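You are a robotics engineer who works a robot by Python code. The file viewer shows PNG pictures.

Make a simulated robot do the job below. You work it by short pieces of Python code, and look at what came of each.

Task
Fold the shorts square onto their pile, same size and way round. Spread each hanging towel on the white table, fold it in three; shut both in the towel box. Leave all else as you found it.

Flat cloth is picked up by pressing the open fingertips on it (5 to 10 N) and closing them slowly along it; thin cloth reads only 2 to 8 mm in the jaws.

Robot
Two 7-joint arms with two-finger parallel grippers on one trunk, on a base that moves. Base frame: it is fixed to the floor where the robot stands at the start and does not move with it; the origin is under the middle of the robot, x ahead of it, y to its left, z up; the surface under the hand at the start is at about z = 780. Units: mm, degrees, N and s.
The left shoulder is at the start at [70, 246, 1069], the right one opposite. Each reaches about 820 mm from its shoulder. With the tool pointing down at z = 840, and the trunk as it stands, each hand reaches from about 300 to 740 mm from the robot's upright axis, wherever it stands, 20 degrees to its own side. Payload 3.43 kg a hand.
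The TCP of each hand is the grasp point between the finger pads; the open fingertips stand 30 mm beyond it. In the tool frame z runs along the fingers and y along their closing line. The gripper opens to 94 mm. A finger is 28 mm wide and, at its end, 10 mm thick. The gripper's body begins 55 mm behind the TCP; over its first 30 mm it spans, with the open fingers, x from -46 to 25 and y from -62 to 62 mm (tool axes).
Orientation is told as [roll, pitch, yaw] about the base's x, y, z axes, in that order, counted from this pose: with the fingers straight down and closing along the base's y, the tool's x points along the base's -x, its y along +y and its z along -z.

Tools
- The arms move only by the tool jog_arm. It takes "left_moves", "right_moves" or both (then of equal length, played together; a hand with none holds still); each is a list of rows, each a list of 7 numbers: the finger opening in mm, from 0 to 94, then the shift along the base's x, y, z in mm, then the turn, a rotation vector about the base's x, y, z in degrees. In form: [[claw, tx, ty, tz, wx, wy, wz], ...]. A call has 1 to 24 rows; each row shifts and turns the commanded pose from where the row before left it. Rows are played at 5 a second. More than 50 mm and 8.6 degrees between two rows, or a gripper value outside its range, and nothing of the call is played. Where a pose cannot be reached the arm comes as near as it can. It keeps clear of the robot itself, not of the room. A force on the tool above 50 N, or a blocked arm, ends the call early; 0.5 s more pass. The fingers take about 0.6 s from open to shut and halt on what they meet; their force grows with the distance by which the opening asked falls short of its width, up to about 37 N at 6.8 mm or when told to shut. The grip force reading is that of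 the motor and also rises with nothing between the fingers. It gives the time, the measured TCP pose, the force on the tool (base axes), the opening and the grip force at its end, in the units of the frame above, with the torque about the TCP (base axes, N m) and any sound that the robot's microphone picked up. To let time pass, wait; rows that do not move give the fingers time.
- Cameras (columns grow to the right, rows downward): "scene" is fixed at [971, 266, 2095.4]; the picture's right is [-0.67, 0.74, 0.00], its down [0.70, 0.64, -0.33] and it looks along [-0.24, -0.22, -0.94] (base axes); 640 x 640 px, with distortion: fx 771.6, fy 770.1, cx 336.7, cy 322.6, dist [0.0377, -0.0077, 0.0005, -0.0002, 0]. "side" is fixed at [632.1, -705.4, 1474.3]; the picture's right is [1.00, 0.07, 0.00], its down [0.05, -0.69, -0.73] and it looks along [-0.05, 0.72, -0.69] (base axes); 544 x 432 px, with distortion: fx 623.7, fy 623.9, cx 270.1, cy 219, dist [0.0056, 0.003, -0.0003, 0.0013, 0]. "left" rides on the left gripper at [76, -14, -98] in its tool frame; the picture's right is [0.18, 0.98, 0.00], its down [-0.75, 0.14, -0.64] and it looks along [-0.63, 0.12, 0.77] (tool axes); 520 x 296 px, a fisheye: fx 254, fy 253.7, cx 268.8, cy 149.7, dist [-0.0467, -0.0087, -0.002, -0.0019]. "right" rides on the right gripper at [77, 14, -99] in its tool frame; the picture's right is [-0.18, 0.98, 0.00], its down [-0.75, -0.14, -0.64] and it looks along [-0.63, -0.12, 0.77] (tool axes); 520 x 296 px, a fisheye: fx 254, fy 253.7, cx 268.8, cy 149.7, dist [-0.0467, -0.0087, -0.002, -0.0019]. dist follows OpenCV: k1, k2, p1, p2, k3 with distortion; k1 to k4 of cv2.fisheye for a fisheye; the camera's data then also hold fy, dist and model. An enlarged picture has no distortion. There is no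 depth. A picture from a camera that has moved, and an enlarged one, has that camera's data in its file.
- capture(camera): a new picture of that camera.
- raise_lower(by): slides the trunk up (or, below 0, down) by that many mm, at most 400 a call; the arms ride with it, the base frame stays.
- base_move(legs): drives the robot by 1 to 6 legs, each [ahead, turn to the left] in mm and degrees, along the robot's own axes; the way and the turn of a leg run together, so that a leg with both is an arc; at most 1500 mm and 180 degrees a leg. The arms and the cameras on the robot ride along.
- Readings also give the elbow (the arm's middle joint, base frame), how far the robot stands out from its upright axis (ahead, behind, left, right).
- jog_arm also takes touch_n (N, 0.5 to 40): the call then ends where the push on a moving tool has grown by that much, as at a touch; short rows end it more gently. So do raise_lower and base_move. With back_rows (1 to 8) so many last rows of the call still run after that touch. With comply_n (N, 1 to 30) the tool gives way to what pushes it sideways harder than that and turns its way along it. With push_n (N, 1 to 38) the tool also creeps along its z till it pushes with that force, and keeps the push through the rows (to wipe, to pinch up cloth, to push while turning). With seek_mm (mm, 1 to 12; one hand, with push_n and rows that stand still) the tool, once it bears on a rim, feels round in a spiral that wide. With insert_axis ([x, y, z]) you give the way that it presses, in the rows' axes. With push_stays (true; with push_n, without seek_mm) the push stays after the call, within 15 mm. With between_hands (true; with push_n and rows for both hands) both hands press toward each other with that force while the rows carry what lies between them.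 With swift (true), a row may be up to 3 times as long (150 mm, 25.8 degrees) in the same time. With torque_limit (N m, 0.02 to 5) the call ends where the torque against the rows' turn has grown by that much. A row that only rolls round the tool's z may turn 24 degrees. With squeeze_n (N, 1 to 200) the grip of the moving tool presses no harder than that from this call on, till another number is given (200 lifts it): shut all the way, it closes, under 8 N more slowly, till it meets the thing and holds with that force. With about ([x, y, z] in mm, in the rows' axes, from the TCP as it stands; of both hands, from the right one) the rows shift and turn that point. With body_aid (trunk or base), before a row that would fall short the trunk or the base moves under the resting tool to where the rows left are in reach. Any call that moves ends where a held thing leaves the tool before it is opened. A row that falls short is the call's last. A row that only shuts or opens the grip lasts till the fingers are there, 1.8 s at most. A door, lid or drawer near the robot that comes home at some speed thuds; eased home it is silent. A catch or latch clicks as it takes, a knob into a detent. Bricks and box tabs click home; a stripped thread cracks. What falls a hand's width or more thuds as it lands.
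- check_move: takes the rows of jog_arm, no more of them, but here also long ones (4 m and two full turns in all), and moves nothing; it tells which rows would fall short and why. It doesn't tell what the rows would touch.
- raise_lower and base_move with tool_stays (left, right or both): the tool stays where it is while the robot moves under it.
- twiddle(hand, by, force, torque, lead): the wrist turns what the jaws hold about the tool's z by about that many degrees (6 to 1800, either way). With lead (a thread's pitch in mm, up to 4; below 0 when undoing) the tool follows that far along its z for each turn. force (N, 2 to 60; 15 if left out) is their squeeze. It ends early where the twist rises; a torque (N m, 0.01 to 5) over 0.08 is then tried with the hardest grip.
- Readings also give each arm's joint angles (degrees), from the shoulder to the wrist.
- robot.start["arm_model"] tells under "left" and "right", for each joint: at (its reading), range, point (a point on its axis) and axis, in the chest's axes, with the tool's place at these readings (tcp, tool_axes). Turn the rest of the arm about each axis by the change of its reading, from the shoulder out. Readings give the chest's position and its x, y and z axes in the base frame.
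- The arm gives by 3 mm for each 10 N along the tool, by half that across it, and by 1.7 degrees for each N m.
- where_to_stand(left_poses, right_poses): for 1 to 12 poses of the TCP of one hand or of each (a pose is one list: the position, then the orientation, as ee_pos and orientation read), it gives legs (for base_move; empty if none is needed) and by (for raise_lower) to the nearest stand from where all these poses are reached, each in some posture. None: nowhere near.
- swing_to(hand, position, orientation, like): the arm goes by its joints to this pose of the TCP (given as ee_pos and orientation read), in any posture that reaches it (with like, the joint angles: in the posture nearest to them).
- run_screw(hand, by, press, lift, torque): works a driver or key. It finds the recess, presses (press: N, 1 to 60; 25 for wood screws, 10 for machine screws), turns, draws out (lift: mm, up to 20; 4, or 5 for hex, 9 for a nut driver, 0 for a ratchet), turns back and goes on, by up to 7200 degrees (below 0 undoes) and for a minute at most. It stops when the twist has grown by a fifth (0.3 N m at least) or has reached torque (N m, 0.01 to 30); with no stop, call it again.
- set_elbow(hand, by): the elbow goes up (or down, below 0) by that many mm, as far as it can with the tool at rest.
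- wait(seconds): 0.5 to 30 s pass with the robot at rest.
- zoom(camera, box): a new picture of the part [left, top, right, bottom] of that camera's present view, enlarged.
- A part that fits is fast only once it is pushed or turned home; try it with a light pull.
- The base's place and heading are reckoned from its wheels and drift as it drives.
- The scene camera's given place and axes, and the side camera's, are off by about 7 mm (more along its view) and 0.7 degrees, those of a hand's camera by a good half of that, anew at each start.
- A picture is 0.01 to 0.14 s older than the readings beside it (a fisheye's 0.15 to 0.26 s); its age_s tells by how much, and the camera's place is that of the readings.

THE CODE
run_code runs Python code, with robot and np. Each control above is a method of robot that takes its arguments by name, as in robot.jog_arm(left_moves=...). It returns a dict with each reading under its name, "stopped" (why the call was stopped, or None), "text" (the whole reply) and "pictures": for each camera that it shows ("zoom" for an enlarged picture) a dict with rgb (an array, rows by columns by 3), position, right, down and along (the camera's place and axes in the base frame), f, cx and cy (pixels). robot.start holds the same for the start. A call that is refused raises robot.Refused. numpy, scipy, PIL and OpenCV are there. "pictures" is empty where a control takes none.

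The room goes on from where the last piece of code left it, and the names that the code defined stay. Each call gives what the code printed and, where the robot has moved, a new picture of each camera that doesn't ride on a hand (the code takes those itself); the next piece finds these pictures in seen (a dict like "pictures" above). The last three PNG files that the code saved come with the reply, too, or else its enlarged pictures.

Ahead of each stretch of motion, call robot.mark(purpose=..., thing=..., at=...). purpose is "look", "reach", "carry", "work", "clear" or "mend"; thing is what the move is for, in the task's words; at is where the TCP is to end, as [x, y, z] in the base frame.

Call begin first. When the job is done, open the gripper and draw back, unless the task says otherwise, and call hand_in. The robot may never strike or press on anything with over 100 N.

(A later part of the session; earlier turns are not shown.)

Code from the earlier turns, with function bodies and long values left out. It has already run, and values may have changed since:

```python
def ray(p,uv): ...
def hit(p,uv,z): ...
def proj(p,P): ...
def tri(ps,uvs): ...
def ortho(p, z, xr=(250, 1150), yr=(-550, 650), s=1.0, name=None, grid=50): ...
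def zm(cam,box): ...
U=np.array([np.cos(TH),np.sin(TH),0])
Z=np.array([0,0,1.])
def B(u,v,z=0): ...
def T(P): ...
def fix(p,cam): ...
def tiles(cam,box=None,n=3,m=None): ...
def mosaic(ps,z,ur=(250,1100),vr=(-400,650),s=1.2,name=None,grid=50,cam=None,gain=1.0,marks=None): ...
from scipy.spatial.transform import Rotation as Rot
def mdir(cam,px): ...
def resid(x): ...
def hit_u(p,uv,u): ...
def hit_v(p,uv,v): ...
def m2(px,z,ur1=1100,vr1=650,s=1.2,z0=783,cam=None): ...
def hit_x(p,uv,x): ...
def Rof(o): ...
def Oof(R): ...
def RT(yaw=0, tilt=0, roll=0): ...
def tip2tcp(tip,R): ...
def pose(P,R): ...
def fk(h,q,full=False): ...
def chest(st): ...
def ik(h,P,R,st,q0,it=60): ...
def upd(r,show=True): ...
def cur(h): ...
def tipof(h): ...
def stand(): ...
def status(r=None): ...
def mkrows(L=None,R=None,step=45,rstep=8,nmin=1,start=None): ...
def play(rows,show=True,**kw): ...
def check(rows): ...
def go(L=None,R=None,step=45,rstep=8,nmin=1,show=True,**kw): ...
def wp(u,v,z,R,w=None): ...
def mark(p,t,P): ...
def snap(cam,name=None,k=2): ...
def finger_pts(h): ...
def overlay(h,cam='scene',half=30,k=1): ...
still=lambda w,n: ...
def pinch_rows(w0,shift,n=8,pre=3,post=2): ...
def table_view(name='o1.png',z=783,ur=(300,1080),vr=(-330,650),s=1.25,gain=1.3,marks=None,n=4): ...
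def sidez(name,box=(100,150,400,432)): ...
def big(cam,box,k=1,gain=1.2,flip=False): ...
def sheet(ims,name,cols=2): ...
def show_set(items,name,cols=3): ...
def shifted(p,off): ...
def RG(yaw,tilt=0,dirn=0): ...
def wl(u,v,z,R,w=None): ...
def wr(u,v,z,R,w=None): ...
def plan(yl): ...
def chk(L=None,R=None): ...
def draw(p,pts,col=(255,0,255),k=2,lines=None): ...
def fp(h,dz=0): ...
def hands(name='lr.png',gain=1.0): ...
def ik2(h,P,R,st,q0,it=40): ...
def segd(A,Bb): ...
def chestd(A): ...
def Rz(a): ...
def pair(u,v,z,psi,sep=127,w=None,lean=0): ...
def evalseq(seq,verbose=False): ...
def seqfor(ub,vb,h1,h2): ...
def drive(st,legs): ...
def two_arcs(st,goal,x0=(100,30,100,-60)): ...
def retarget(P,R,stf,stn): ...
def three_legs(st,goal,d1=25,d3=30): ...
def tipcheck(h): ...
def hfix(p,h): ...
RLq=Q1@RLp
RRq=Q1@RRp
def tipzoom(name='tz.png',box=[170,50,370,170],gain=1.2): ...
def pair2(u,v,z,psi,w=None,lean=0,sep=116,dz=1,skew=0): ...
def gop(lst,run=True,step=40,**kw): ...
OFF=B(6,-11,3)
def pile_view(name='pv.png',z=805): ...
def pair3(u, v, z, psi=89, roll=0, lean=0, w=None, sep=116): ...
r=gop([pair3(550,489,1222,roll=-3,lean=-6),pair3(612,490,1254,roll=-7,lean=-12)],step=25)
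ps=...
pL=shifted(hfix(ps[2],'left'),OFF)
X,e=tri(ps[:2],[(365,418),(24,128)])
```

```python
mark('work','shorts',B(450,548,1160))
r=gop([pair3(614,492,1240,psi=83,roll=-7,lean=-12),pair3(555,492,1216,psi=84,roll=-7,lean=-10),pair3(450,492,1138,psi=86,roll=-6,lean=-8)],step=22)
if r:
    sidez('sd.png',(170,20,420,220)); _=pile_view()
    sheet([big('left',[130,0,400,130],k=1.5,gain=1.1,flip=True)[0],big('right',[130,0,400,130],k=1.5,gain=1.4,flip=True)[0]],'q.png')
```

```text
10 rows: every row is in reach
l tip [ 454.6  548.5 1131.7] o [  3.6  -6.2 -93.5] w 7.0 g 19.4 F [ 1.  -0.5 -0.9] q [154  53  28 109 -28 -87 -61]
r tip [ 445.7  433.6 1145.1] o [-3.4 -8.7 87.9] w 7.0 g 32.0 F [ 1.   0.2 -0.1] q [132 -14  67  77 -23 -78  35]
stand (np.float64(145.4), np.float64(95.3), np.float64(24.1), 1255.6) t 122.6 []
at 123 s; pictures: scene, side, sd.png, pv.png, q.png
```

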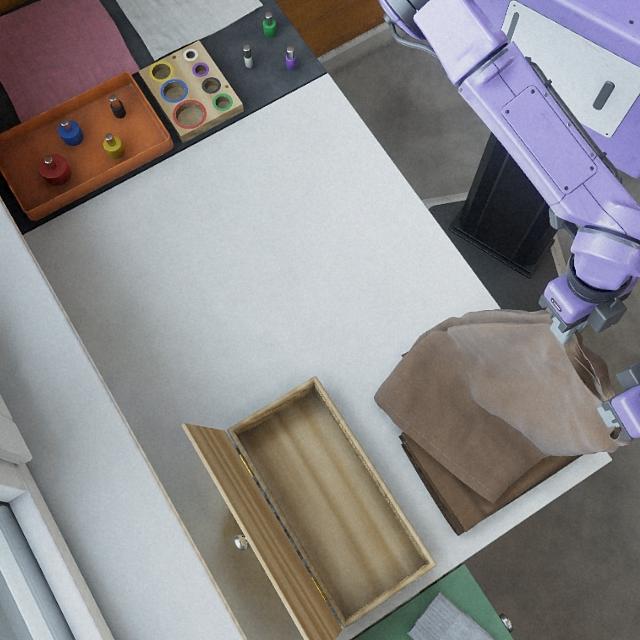

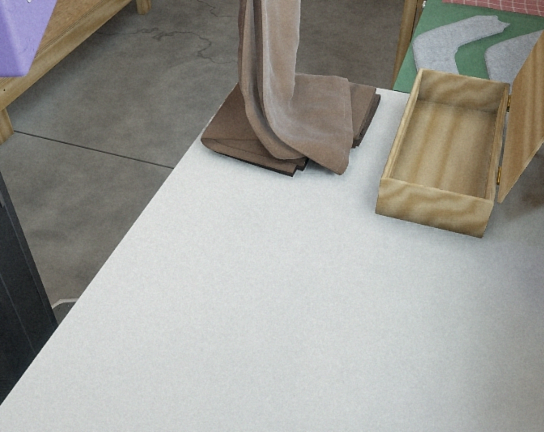

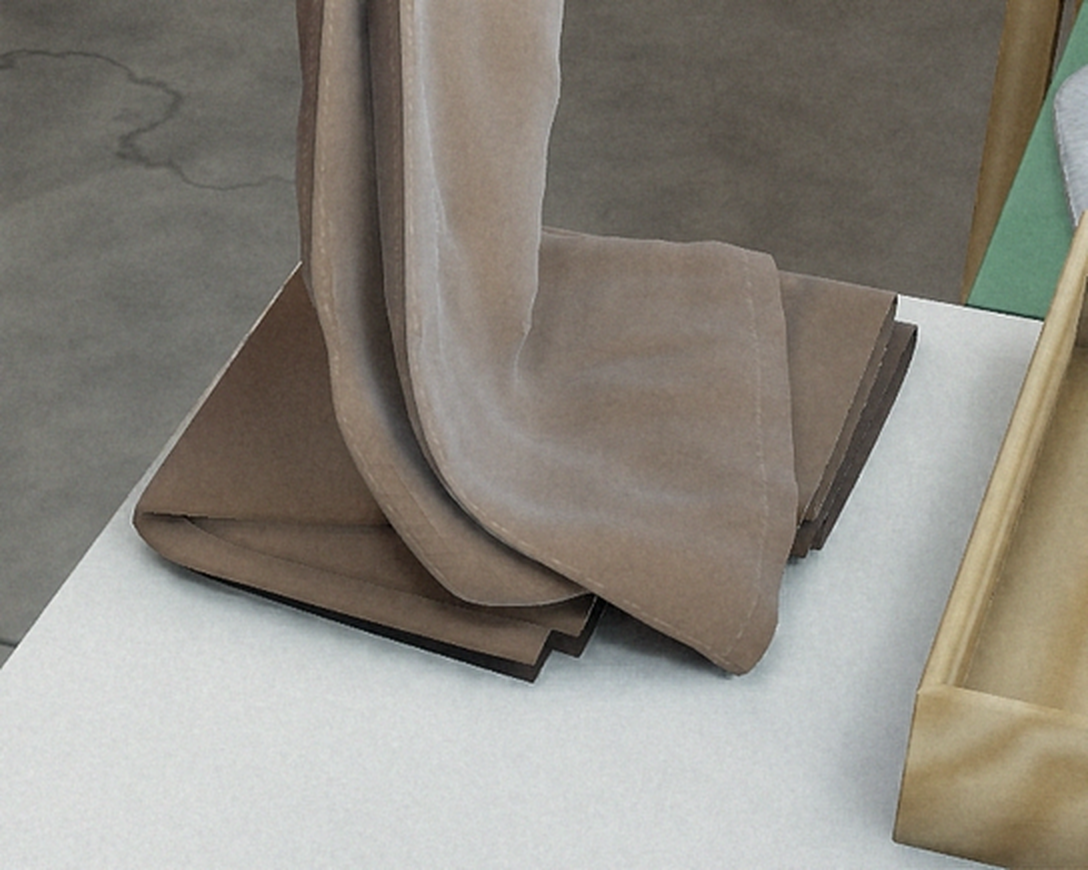

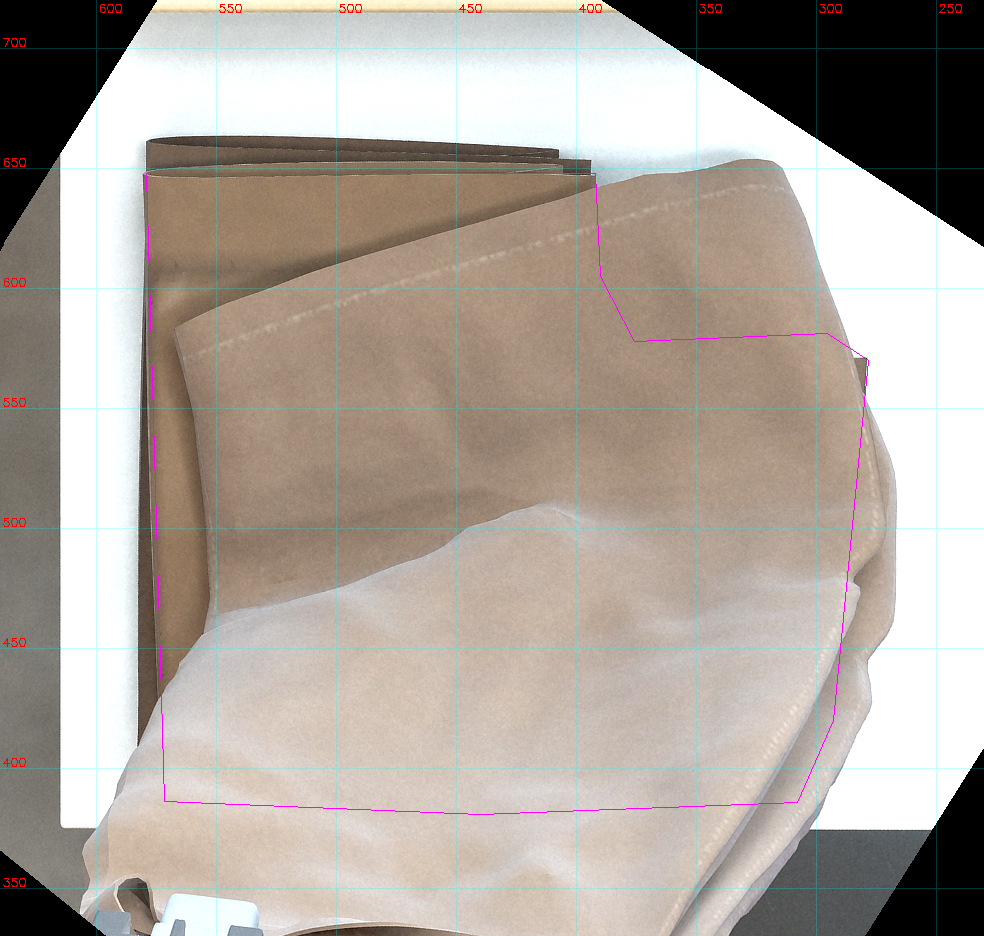

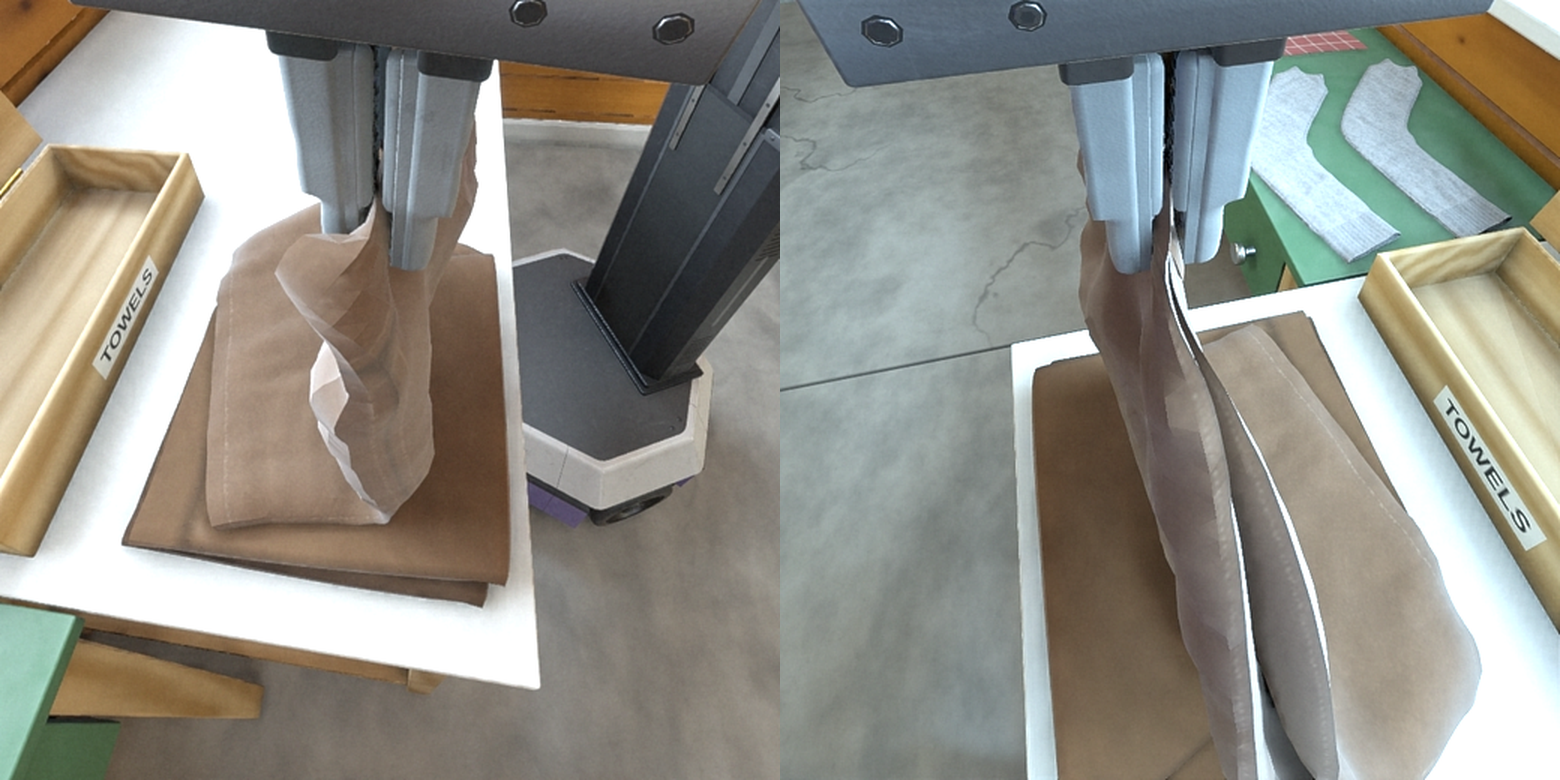

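```python
mark('work','shorts',B(375,563,1170))
r=gop([pair3(362,505,1148,psi=80,roll=-9,lean=-8)],step=18)
if r:
    sidez('sd.png',(170,20,420,220)); _=pile_view()
    sheet([big('left',[130,0,400,130],k=1.5,gain=1.1,flip=True)[0],big('right',[130,0,400,130],k=1.5,gain=1.4,flip=True)[0]],'q.png')
```

```text
6 rows: right hand would fall short: row 6 (row 6: the arm would meet the robot's body; short by 8.0 mm and 1.0 degrees; no clear posture reaches the last pose from here; it does with the tool turned by [6.0, 14.0, 2.0] degrees about the base axes; with body_aid the robot looks for a place from which the rows are in reach)
at 123 s; pictures: scene, side
```

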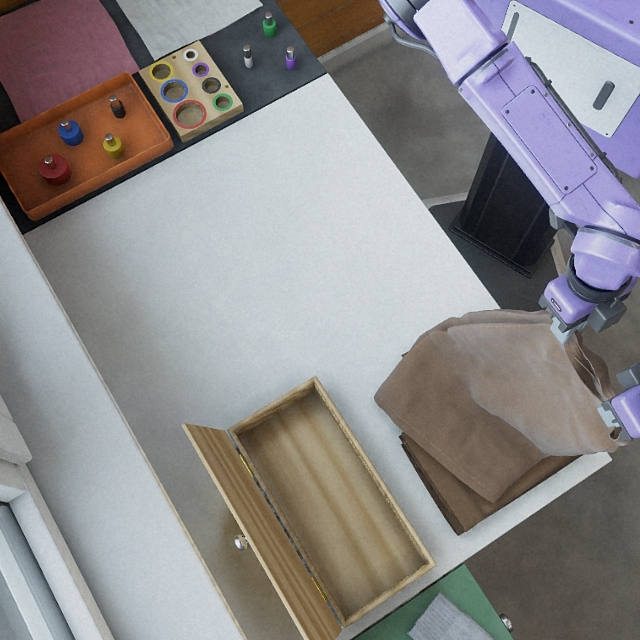

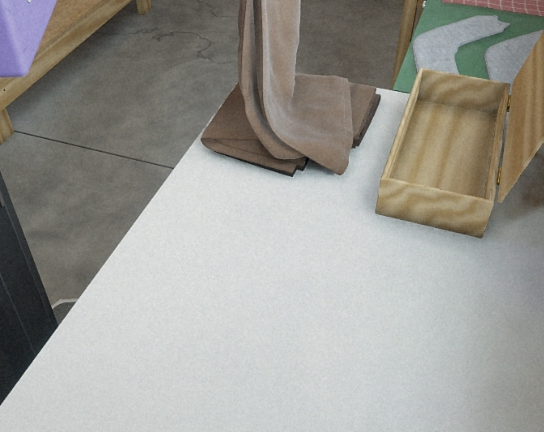

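```python
for ln in (0,6,12):
    a=[pair3(362,505,1148,psi=80,roll=-9,lean=ln),pair3(350,500,1040,psi=85,roll=-4,lean=ln)]
    print(ln); chk([x for x,y in a],[y for x,y in a])
r=gop([pair3(362,505,1148,psi=80,roll=-9,lean=4)],step=18)
if r:
    sidez('sd.png',(170,20,420,220)); _=pile_view()
    sheet([big('left',[130,0,400,130],k=1.5,gain=1.1,flip=True)[0],big('right',[130,0,400,130],k=1.5,gain=1.4,flip=True)[0]],'q.png')
```

```text
0
2 every row is in reach
6
2 every row is in reach
12
2 every row is in reach
6 rows: every row is in reach
l tip [ 372.2  562.4 1139.9] o [ -7.5  -8.8 -98.9] w 7.0 g 18.9 F [ 1.2 -0.6 -0.9] q [ 160   64   27  113  -21 -112  -55]
r tip [ 351.6  449.4 1157.3] o [ 7.1 -5.9 79. ] w 6.8 g 31.7 F [ 0.5  0.4 -1.2] q [125 -19  80  72 -23 -87  54]
stand (np.float64(145.1), np.float64(95.4), np.float64(24.1), 1256.0) t 125.0 []
at 126 s; pictures: scene, side, sd.png, pv.png, q.png
```

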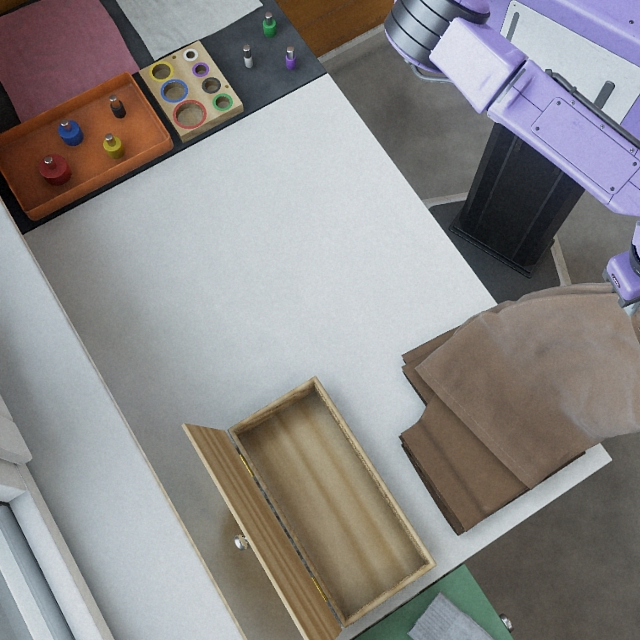

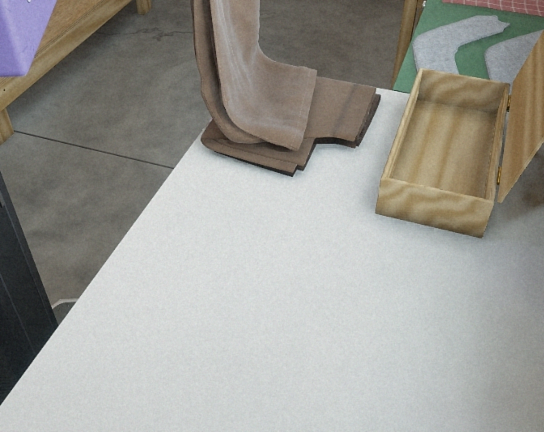

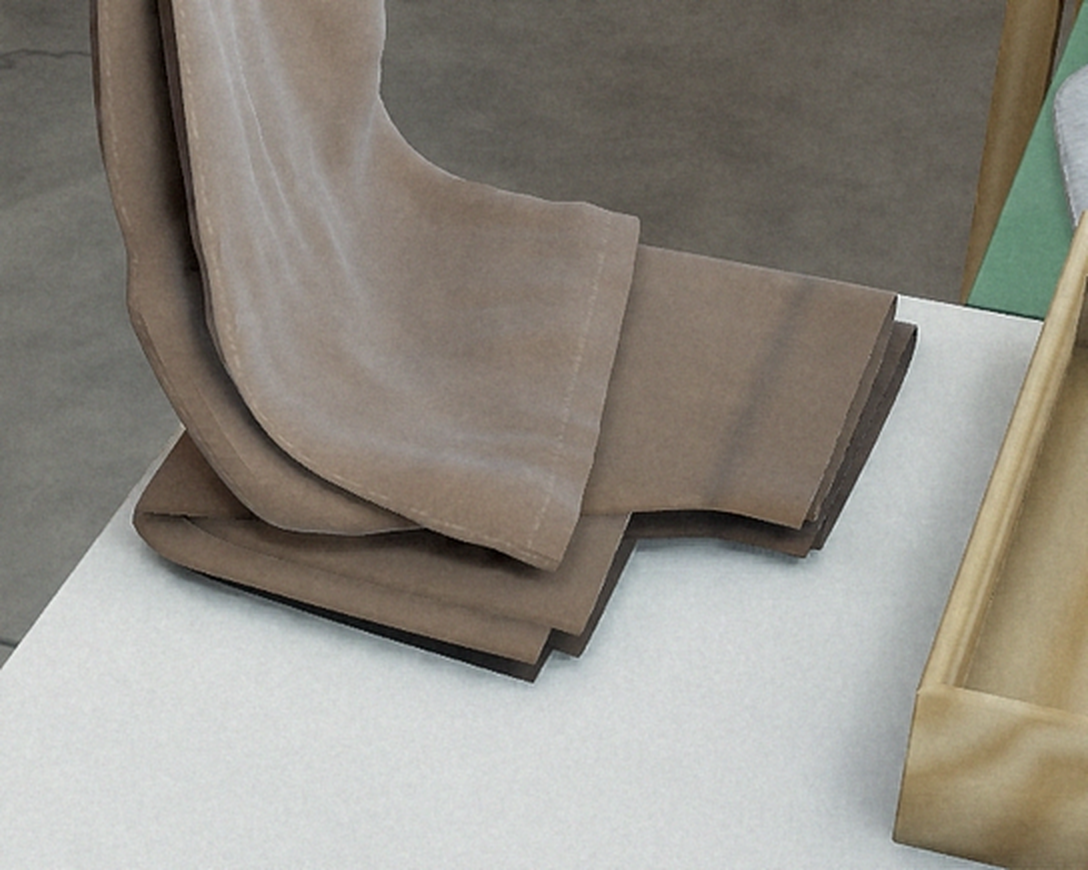

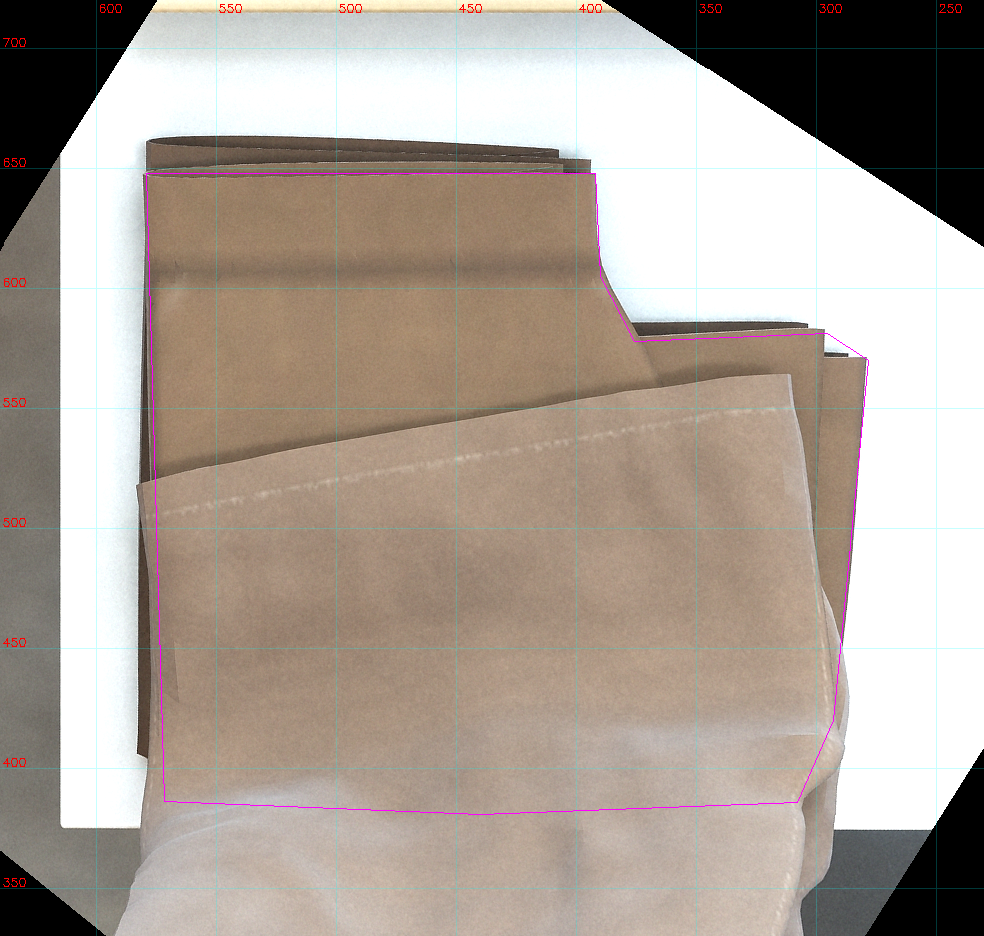

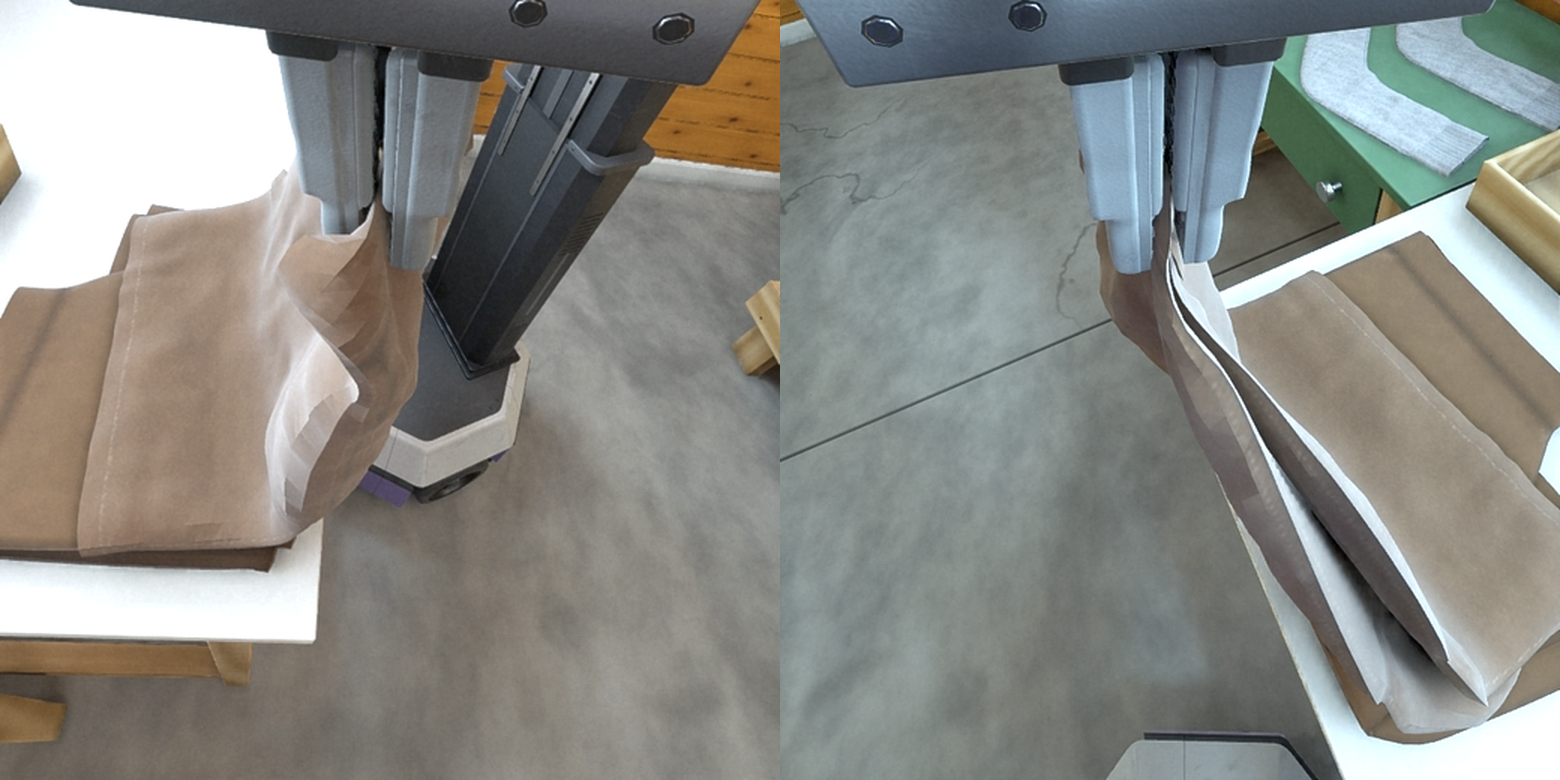

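```python
sheet([big('left',[215,40,315,140],k=1.7,gain=1.1,flip=True)[0],big('right',[215,50,305,140],k=1.7,gain=1.5,flip=True)[0]],'q.png')
sheet([big('right',[170,0,330,60],k=1.7,gain=1.4,flip=True)[0],big('side',[190,70,320,170],k=1.7,gain=1.2)[0]],'q2.png')
```

```text
at 126 s; pictures: q.png, q2.png
```

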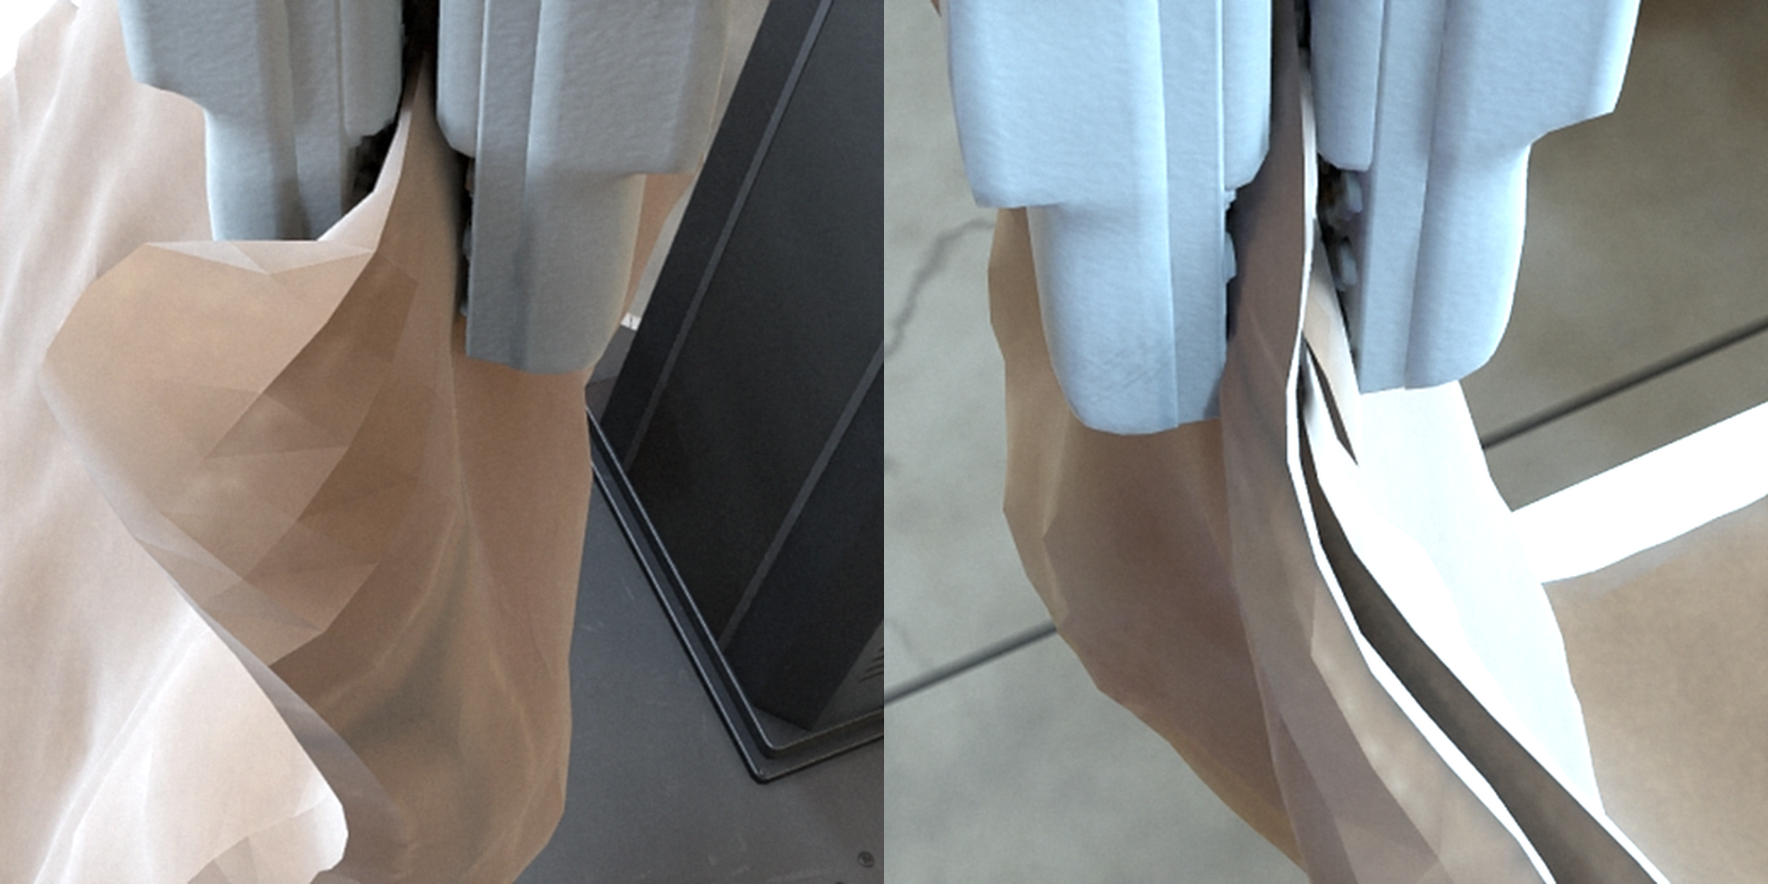

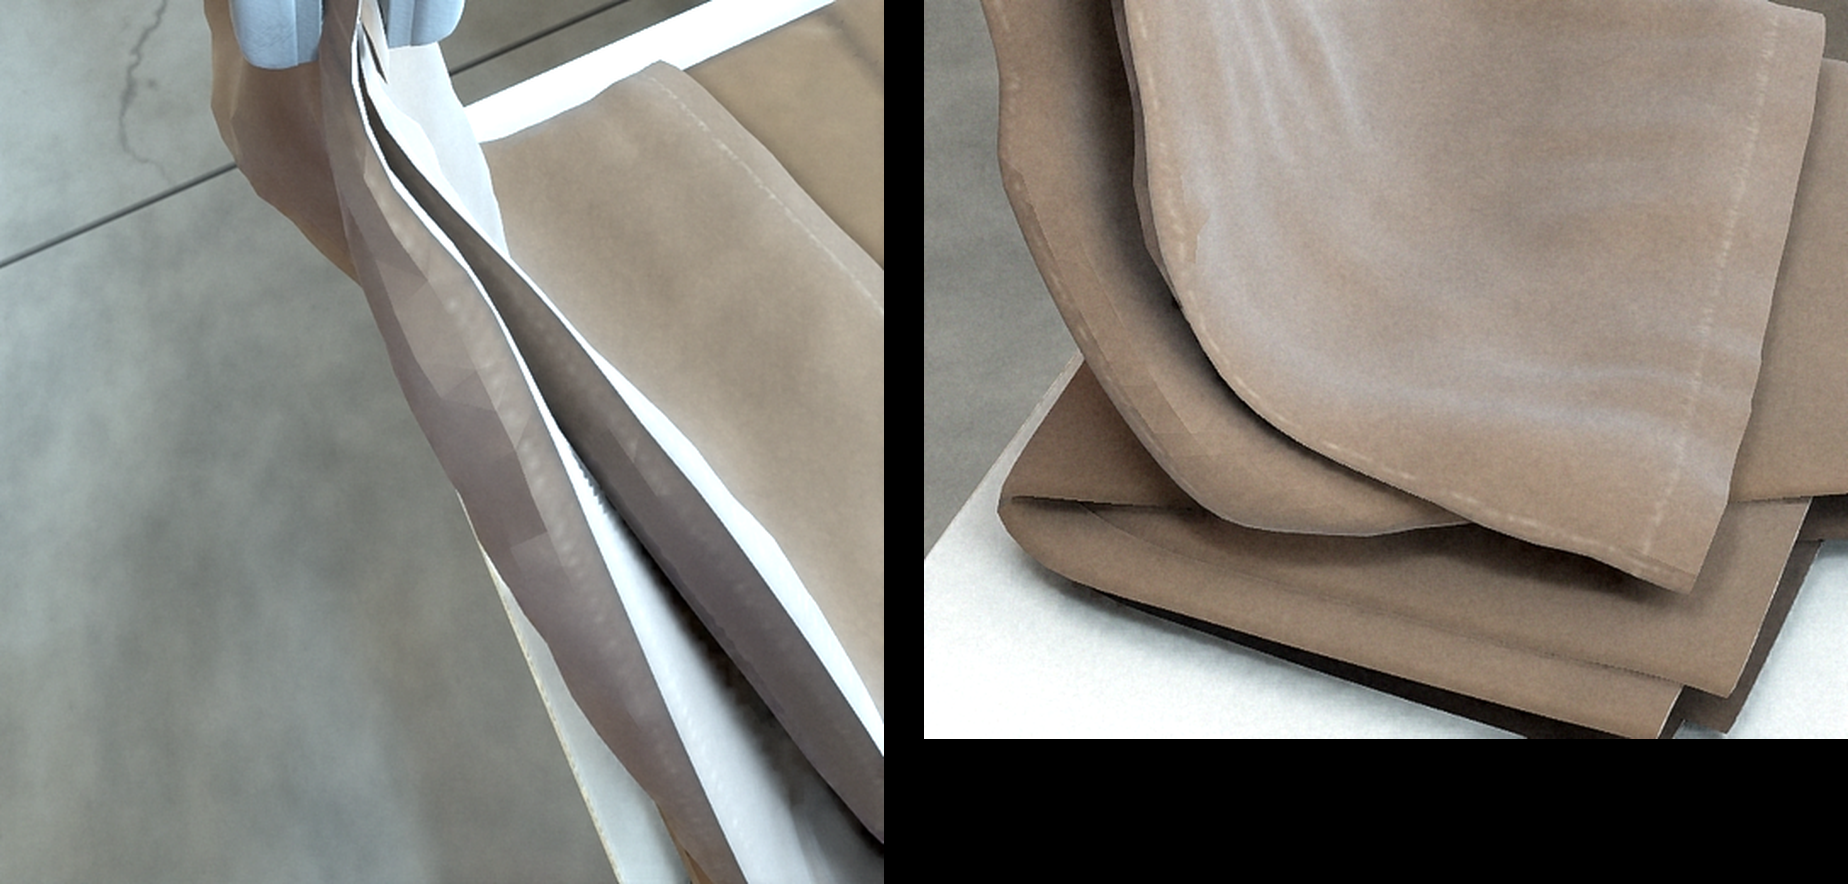

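```python
mark('mend','shorts',B(660,552,1270))
r=gop([pair3(470,500,1215,psi=81,roll=-8,lean=-8),pair3(570,497,1258,psi=81,roll=-8,lean=-20),pair3(655,495,1252,psi=80,roll=-7,lean=-28)],step=25)
if r:
    upd(robot.wait(seconds=0.6),False)
    mark('work','shorts',B(460,560,1190))
    r=gop([pair3(655,495,1236,psi=79,roll=-7,lean=-28),pair3(600,497,1216,psi=79,roll=-8,lean=-20),pair3(520,501,1180,psi=79,roll=-9,lean=-10),pair3(445,504,1150,psi=79,roll=-9,lean=-2)],step=20)
    sidez('sd.png',(170,20,420,220)); _=pile_view()
```

```text
14 rows: every row is in reach
l tip [ 664.6  552.  1244.6] o [ 23.8  -7.4 -99.4] w 7.0 g 18.4 F [-1.1 -0.5 -0.2] q [130  31  52  63 -17 -85 -78]
r tip [ 645.6  438.1 1260.3] o [-23.7  -6.6  86.8] w 6.8 g 31.6 F [ 0.  -1.1 -1.1] q [ 122  -19   74   37  -38 -108   26]
stand (np.float64(145.4), np.float64(95.6), np.float64(24.1), 1255.9) t 130.5 []
13 rows: every row is in reach
l tip [ 456.4  560.1 1141.4] o [ -0.9  -8.7 -99.9] w 6.8 g 18.4 F [ 0.9 -0.6  0. ] q [146  53  35 101 -22 -99 -65]
r tip [ 433.5  447.9 1160.4] o [ 1.1 -6.1 79.7] w 6.8 g 31.1 F [ 0.8  0.2 -1.1] q [121 -16  79  67 -28 -95  51]
stand (np.float64(145.3), np.float64(95.6), np.float64(24.1), 1255.8) t 134.2 []
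at 135 s; pictures: scene, side, sd.png, pv.png
```

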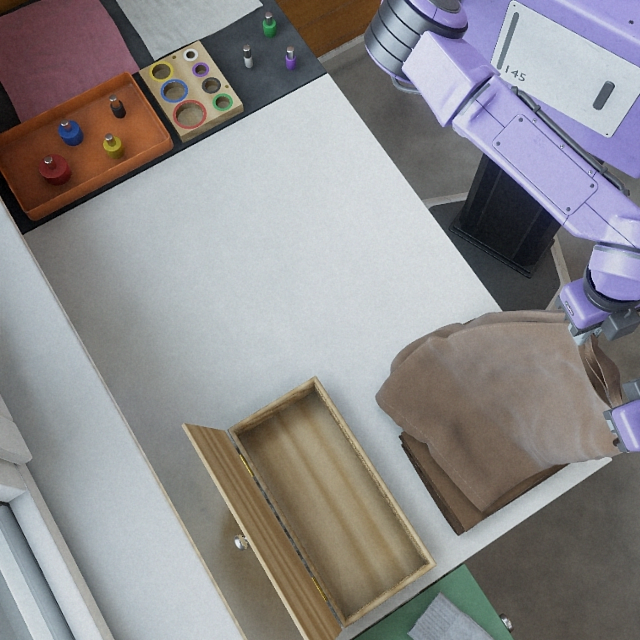

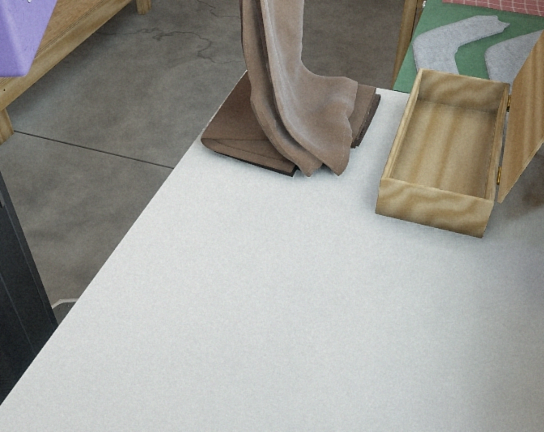

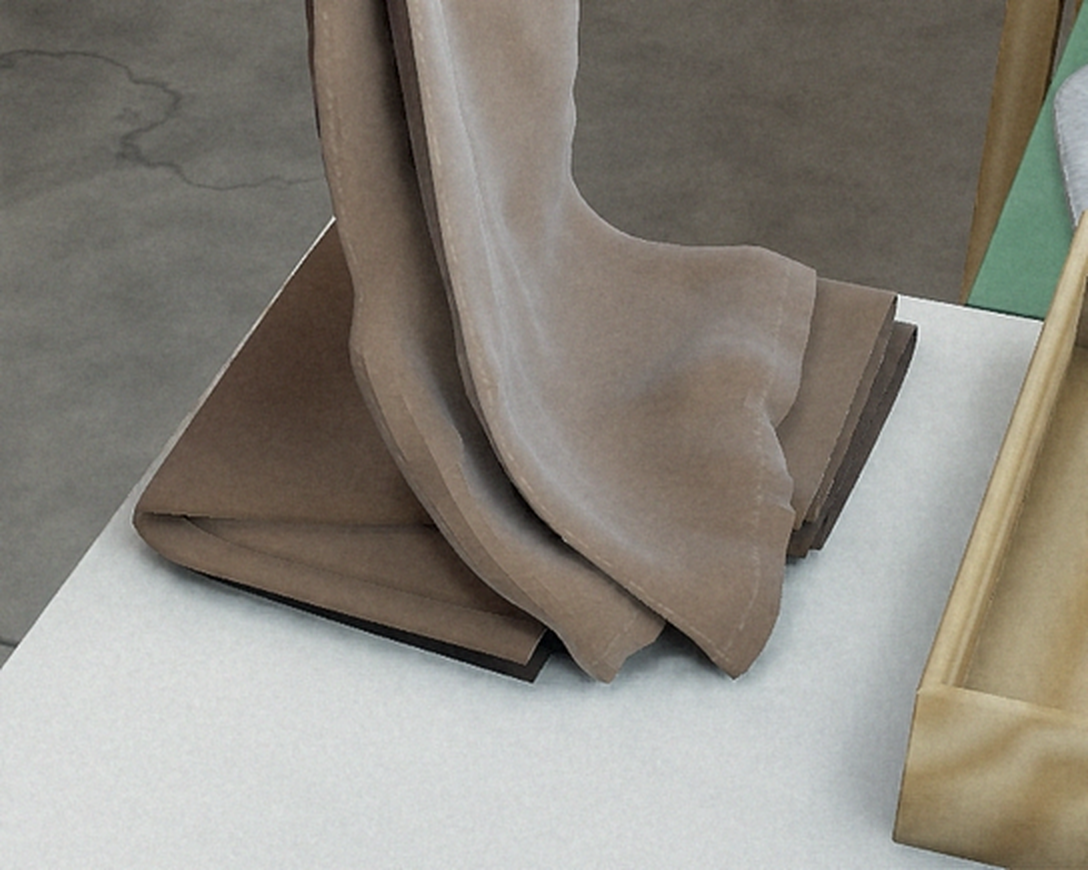

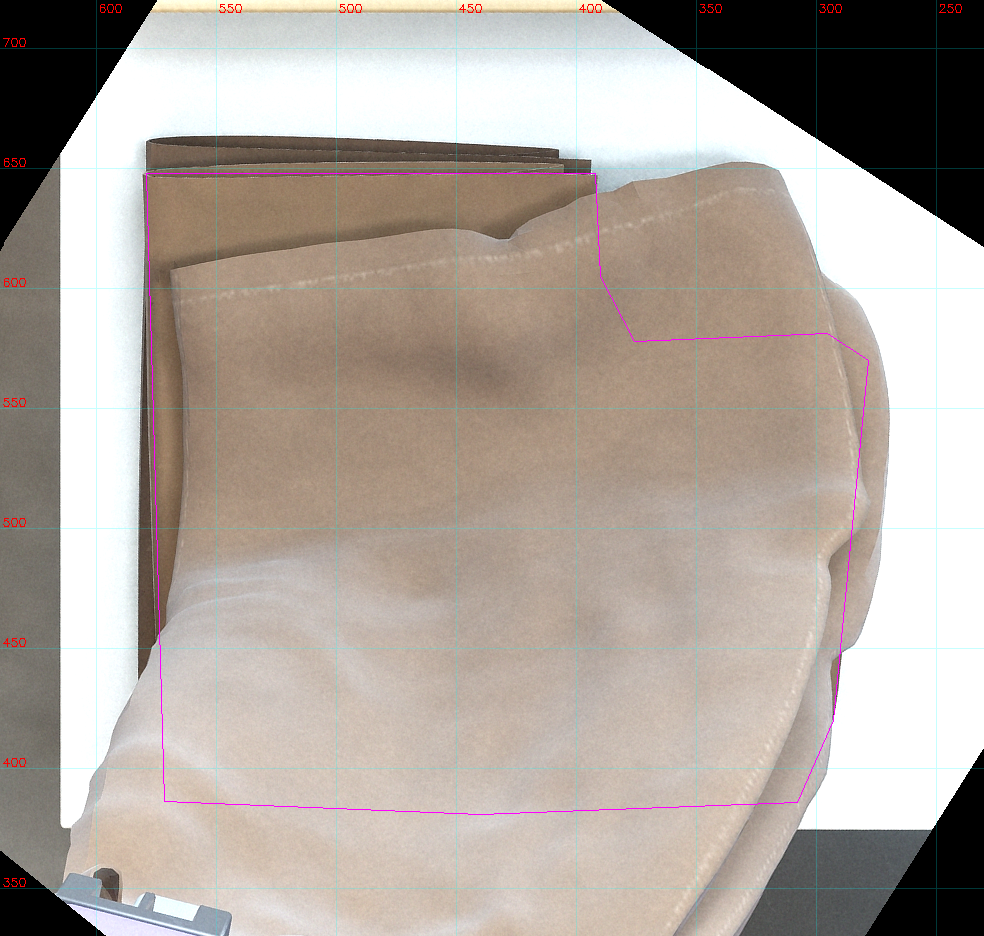

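```python
r=gop([pair3(406,506,1148,psi=79,roll=-9,lean=2)],step=13)
sidez('sd.png',(170,20,420,220)); _=pile_view()
```

```text
3 rows: every row is in reach
l tip [ 417.2  562.3 1139.5] o [  -5.7   -9.  -100.1] w 6.8 g 18.9 F [ 0.7  0.2 -0.9] q [ 152   55   31  105  -20 -105  -62]
r tip [ 394.8  449.8 1157.8] o [ 5.6 -6.2 78.3] w 6.8 g 30.6 F [ 0.9  0.7 -1.3] q [120 -16  81  70 -27 -92  55]
stand (np.float64(145.2), np.float64(95.5), np.float64(24.1), 1256.0) t 135.7 []
at 136 s; pictures: scene, side, sd.png, pv.png
```

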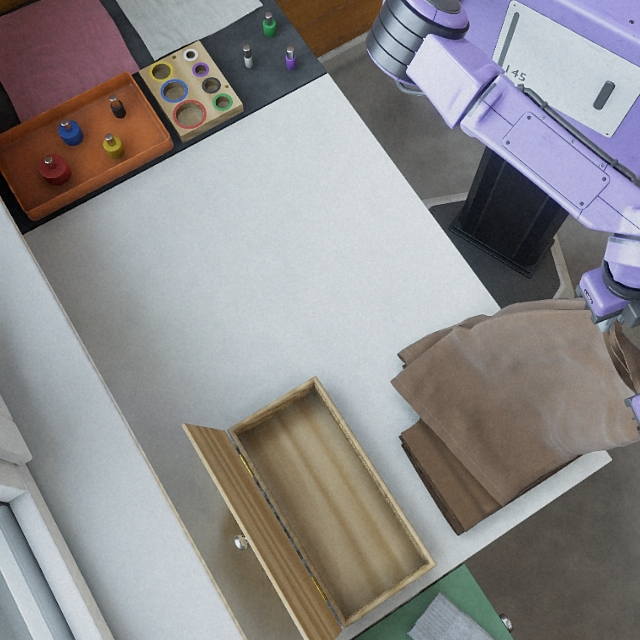

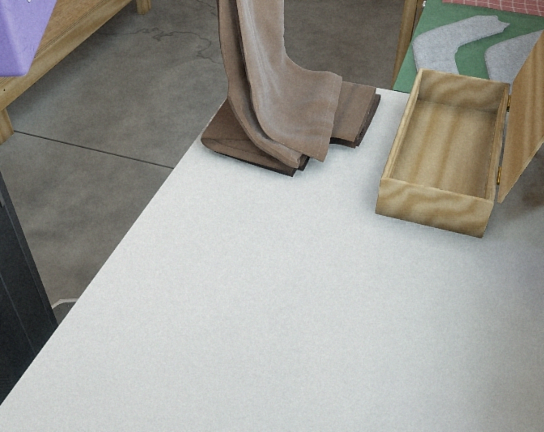

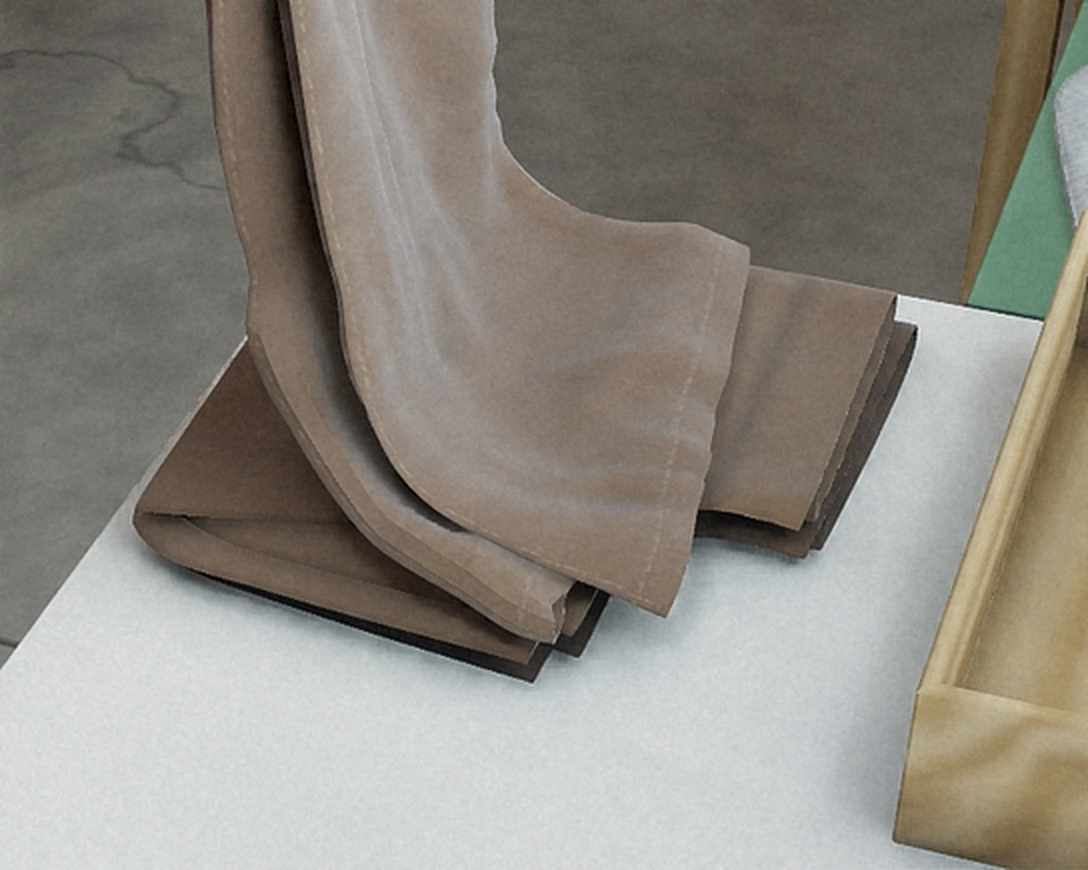

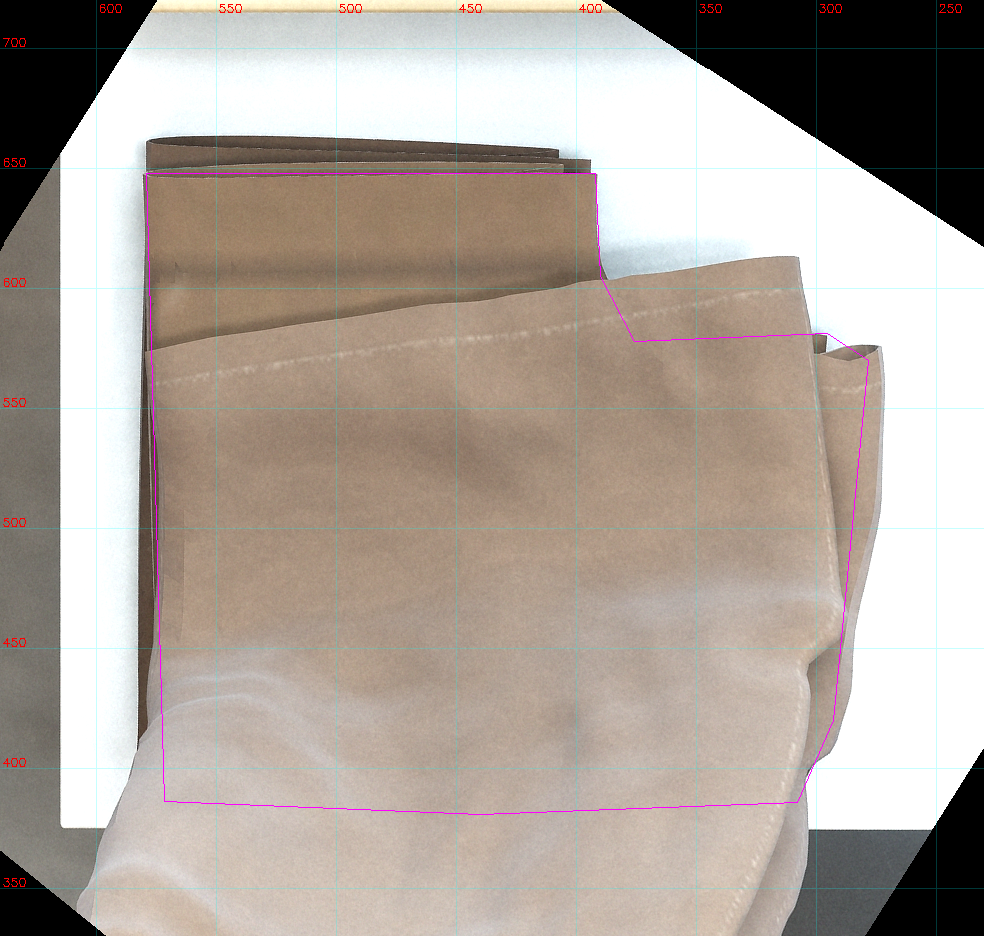

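```python
mark('work','shorts',B(505,554,950))
r=gop([pair3(388,503,1090,psi=83,roll=-6,lean=2),pair3(372,500,1048,psi=87,roll=-3,lean=2),pair3(420,498,1003,psi=89,roll=-1,lean=4),pair3(505,496,920,psi=90,roll=0,lean=8)],step=20)
sidez('sd.png',(170,20,420,220)); _=pile_view()
sheet([big('left',[100,0,440,150],k=1.5,gain=1.1,flip=True)[0],big('right',[100,0,440,150],k=1.5,gain=1.4,flip=True)[0]],'q.png')
```

```text
18 rows: every row is in reach
l tip [504.4 553.5 919.2] o [-13.2   0.3 -89. ] w 6.8 g 18.3 F [ 0.6  0.4 -0.6] q [111  32  37  84 -38 -78 -58]
r tip [504.9 437.5 920.2] o [ 13.3 -15.   87.8] w 6.8 g 32.0 F [1.1 1.5 0.4] q [ 87  -4  71  67 -53 -65  17]
stand (np.float64(145.3), np.float64(95.4), np.float64(24.1), 1253.5) t 141.4 []
at 141 s; pictures: scene, side, sd.png, pv.png, q.png
```

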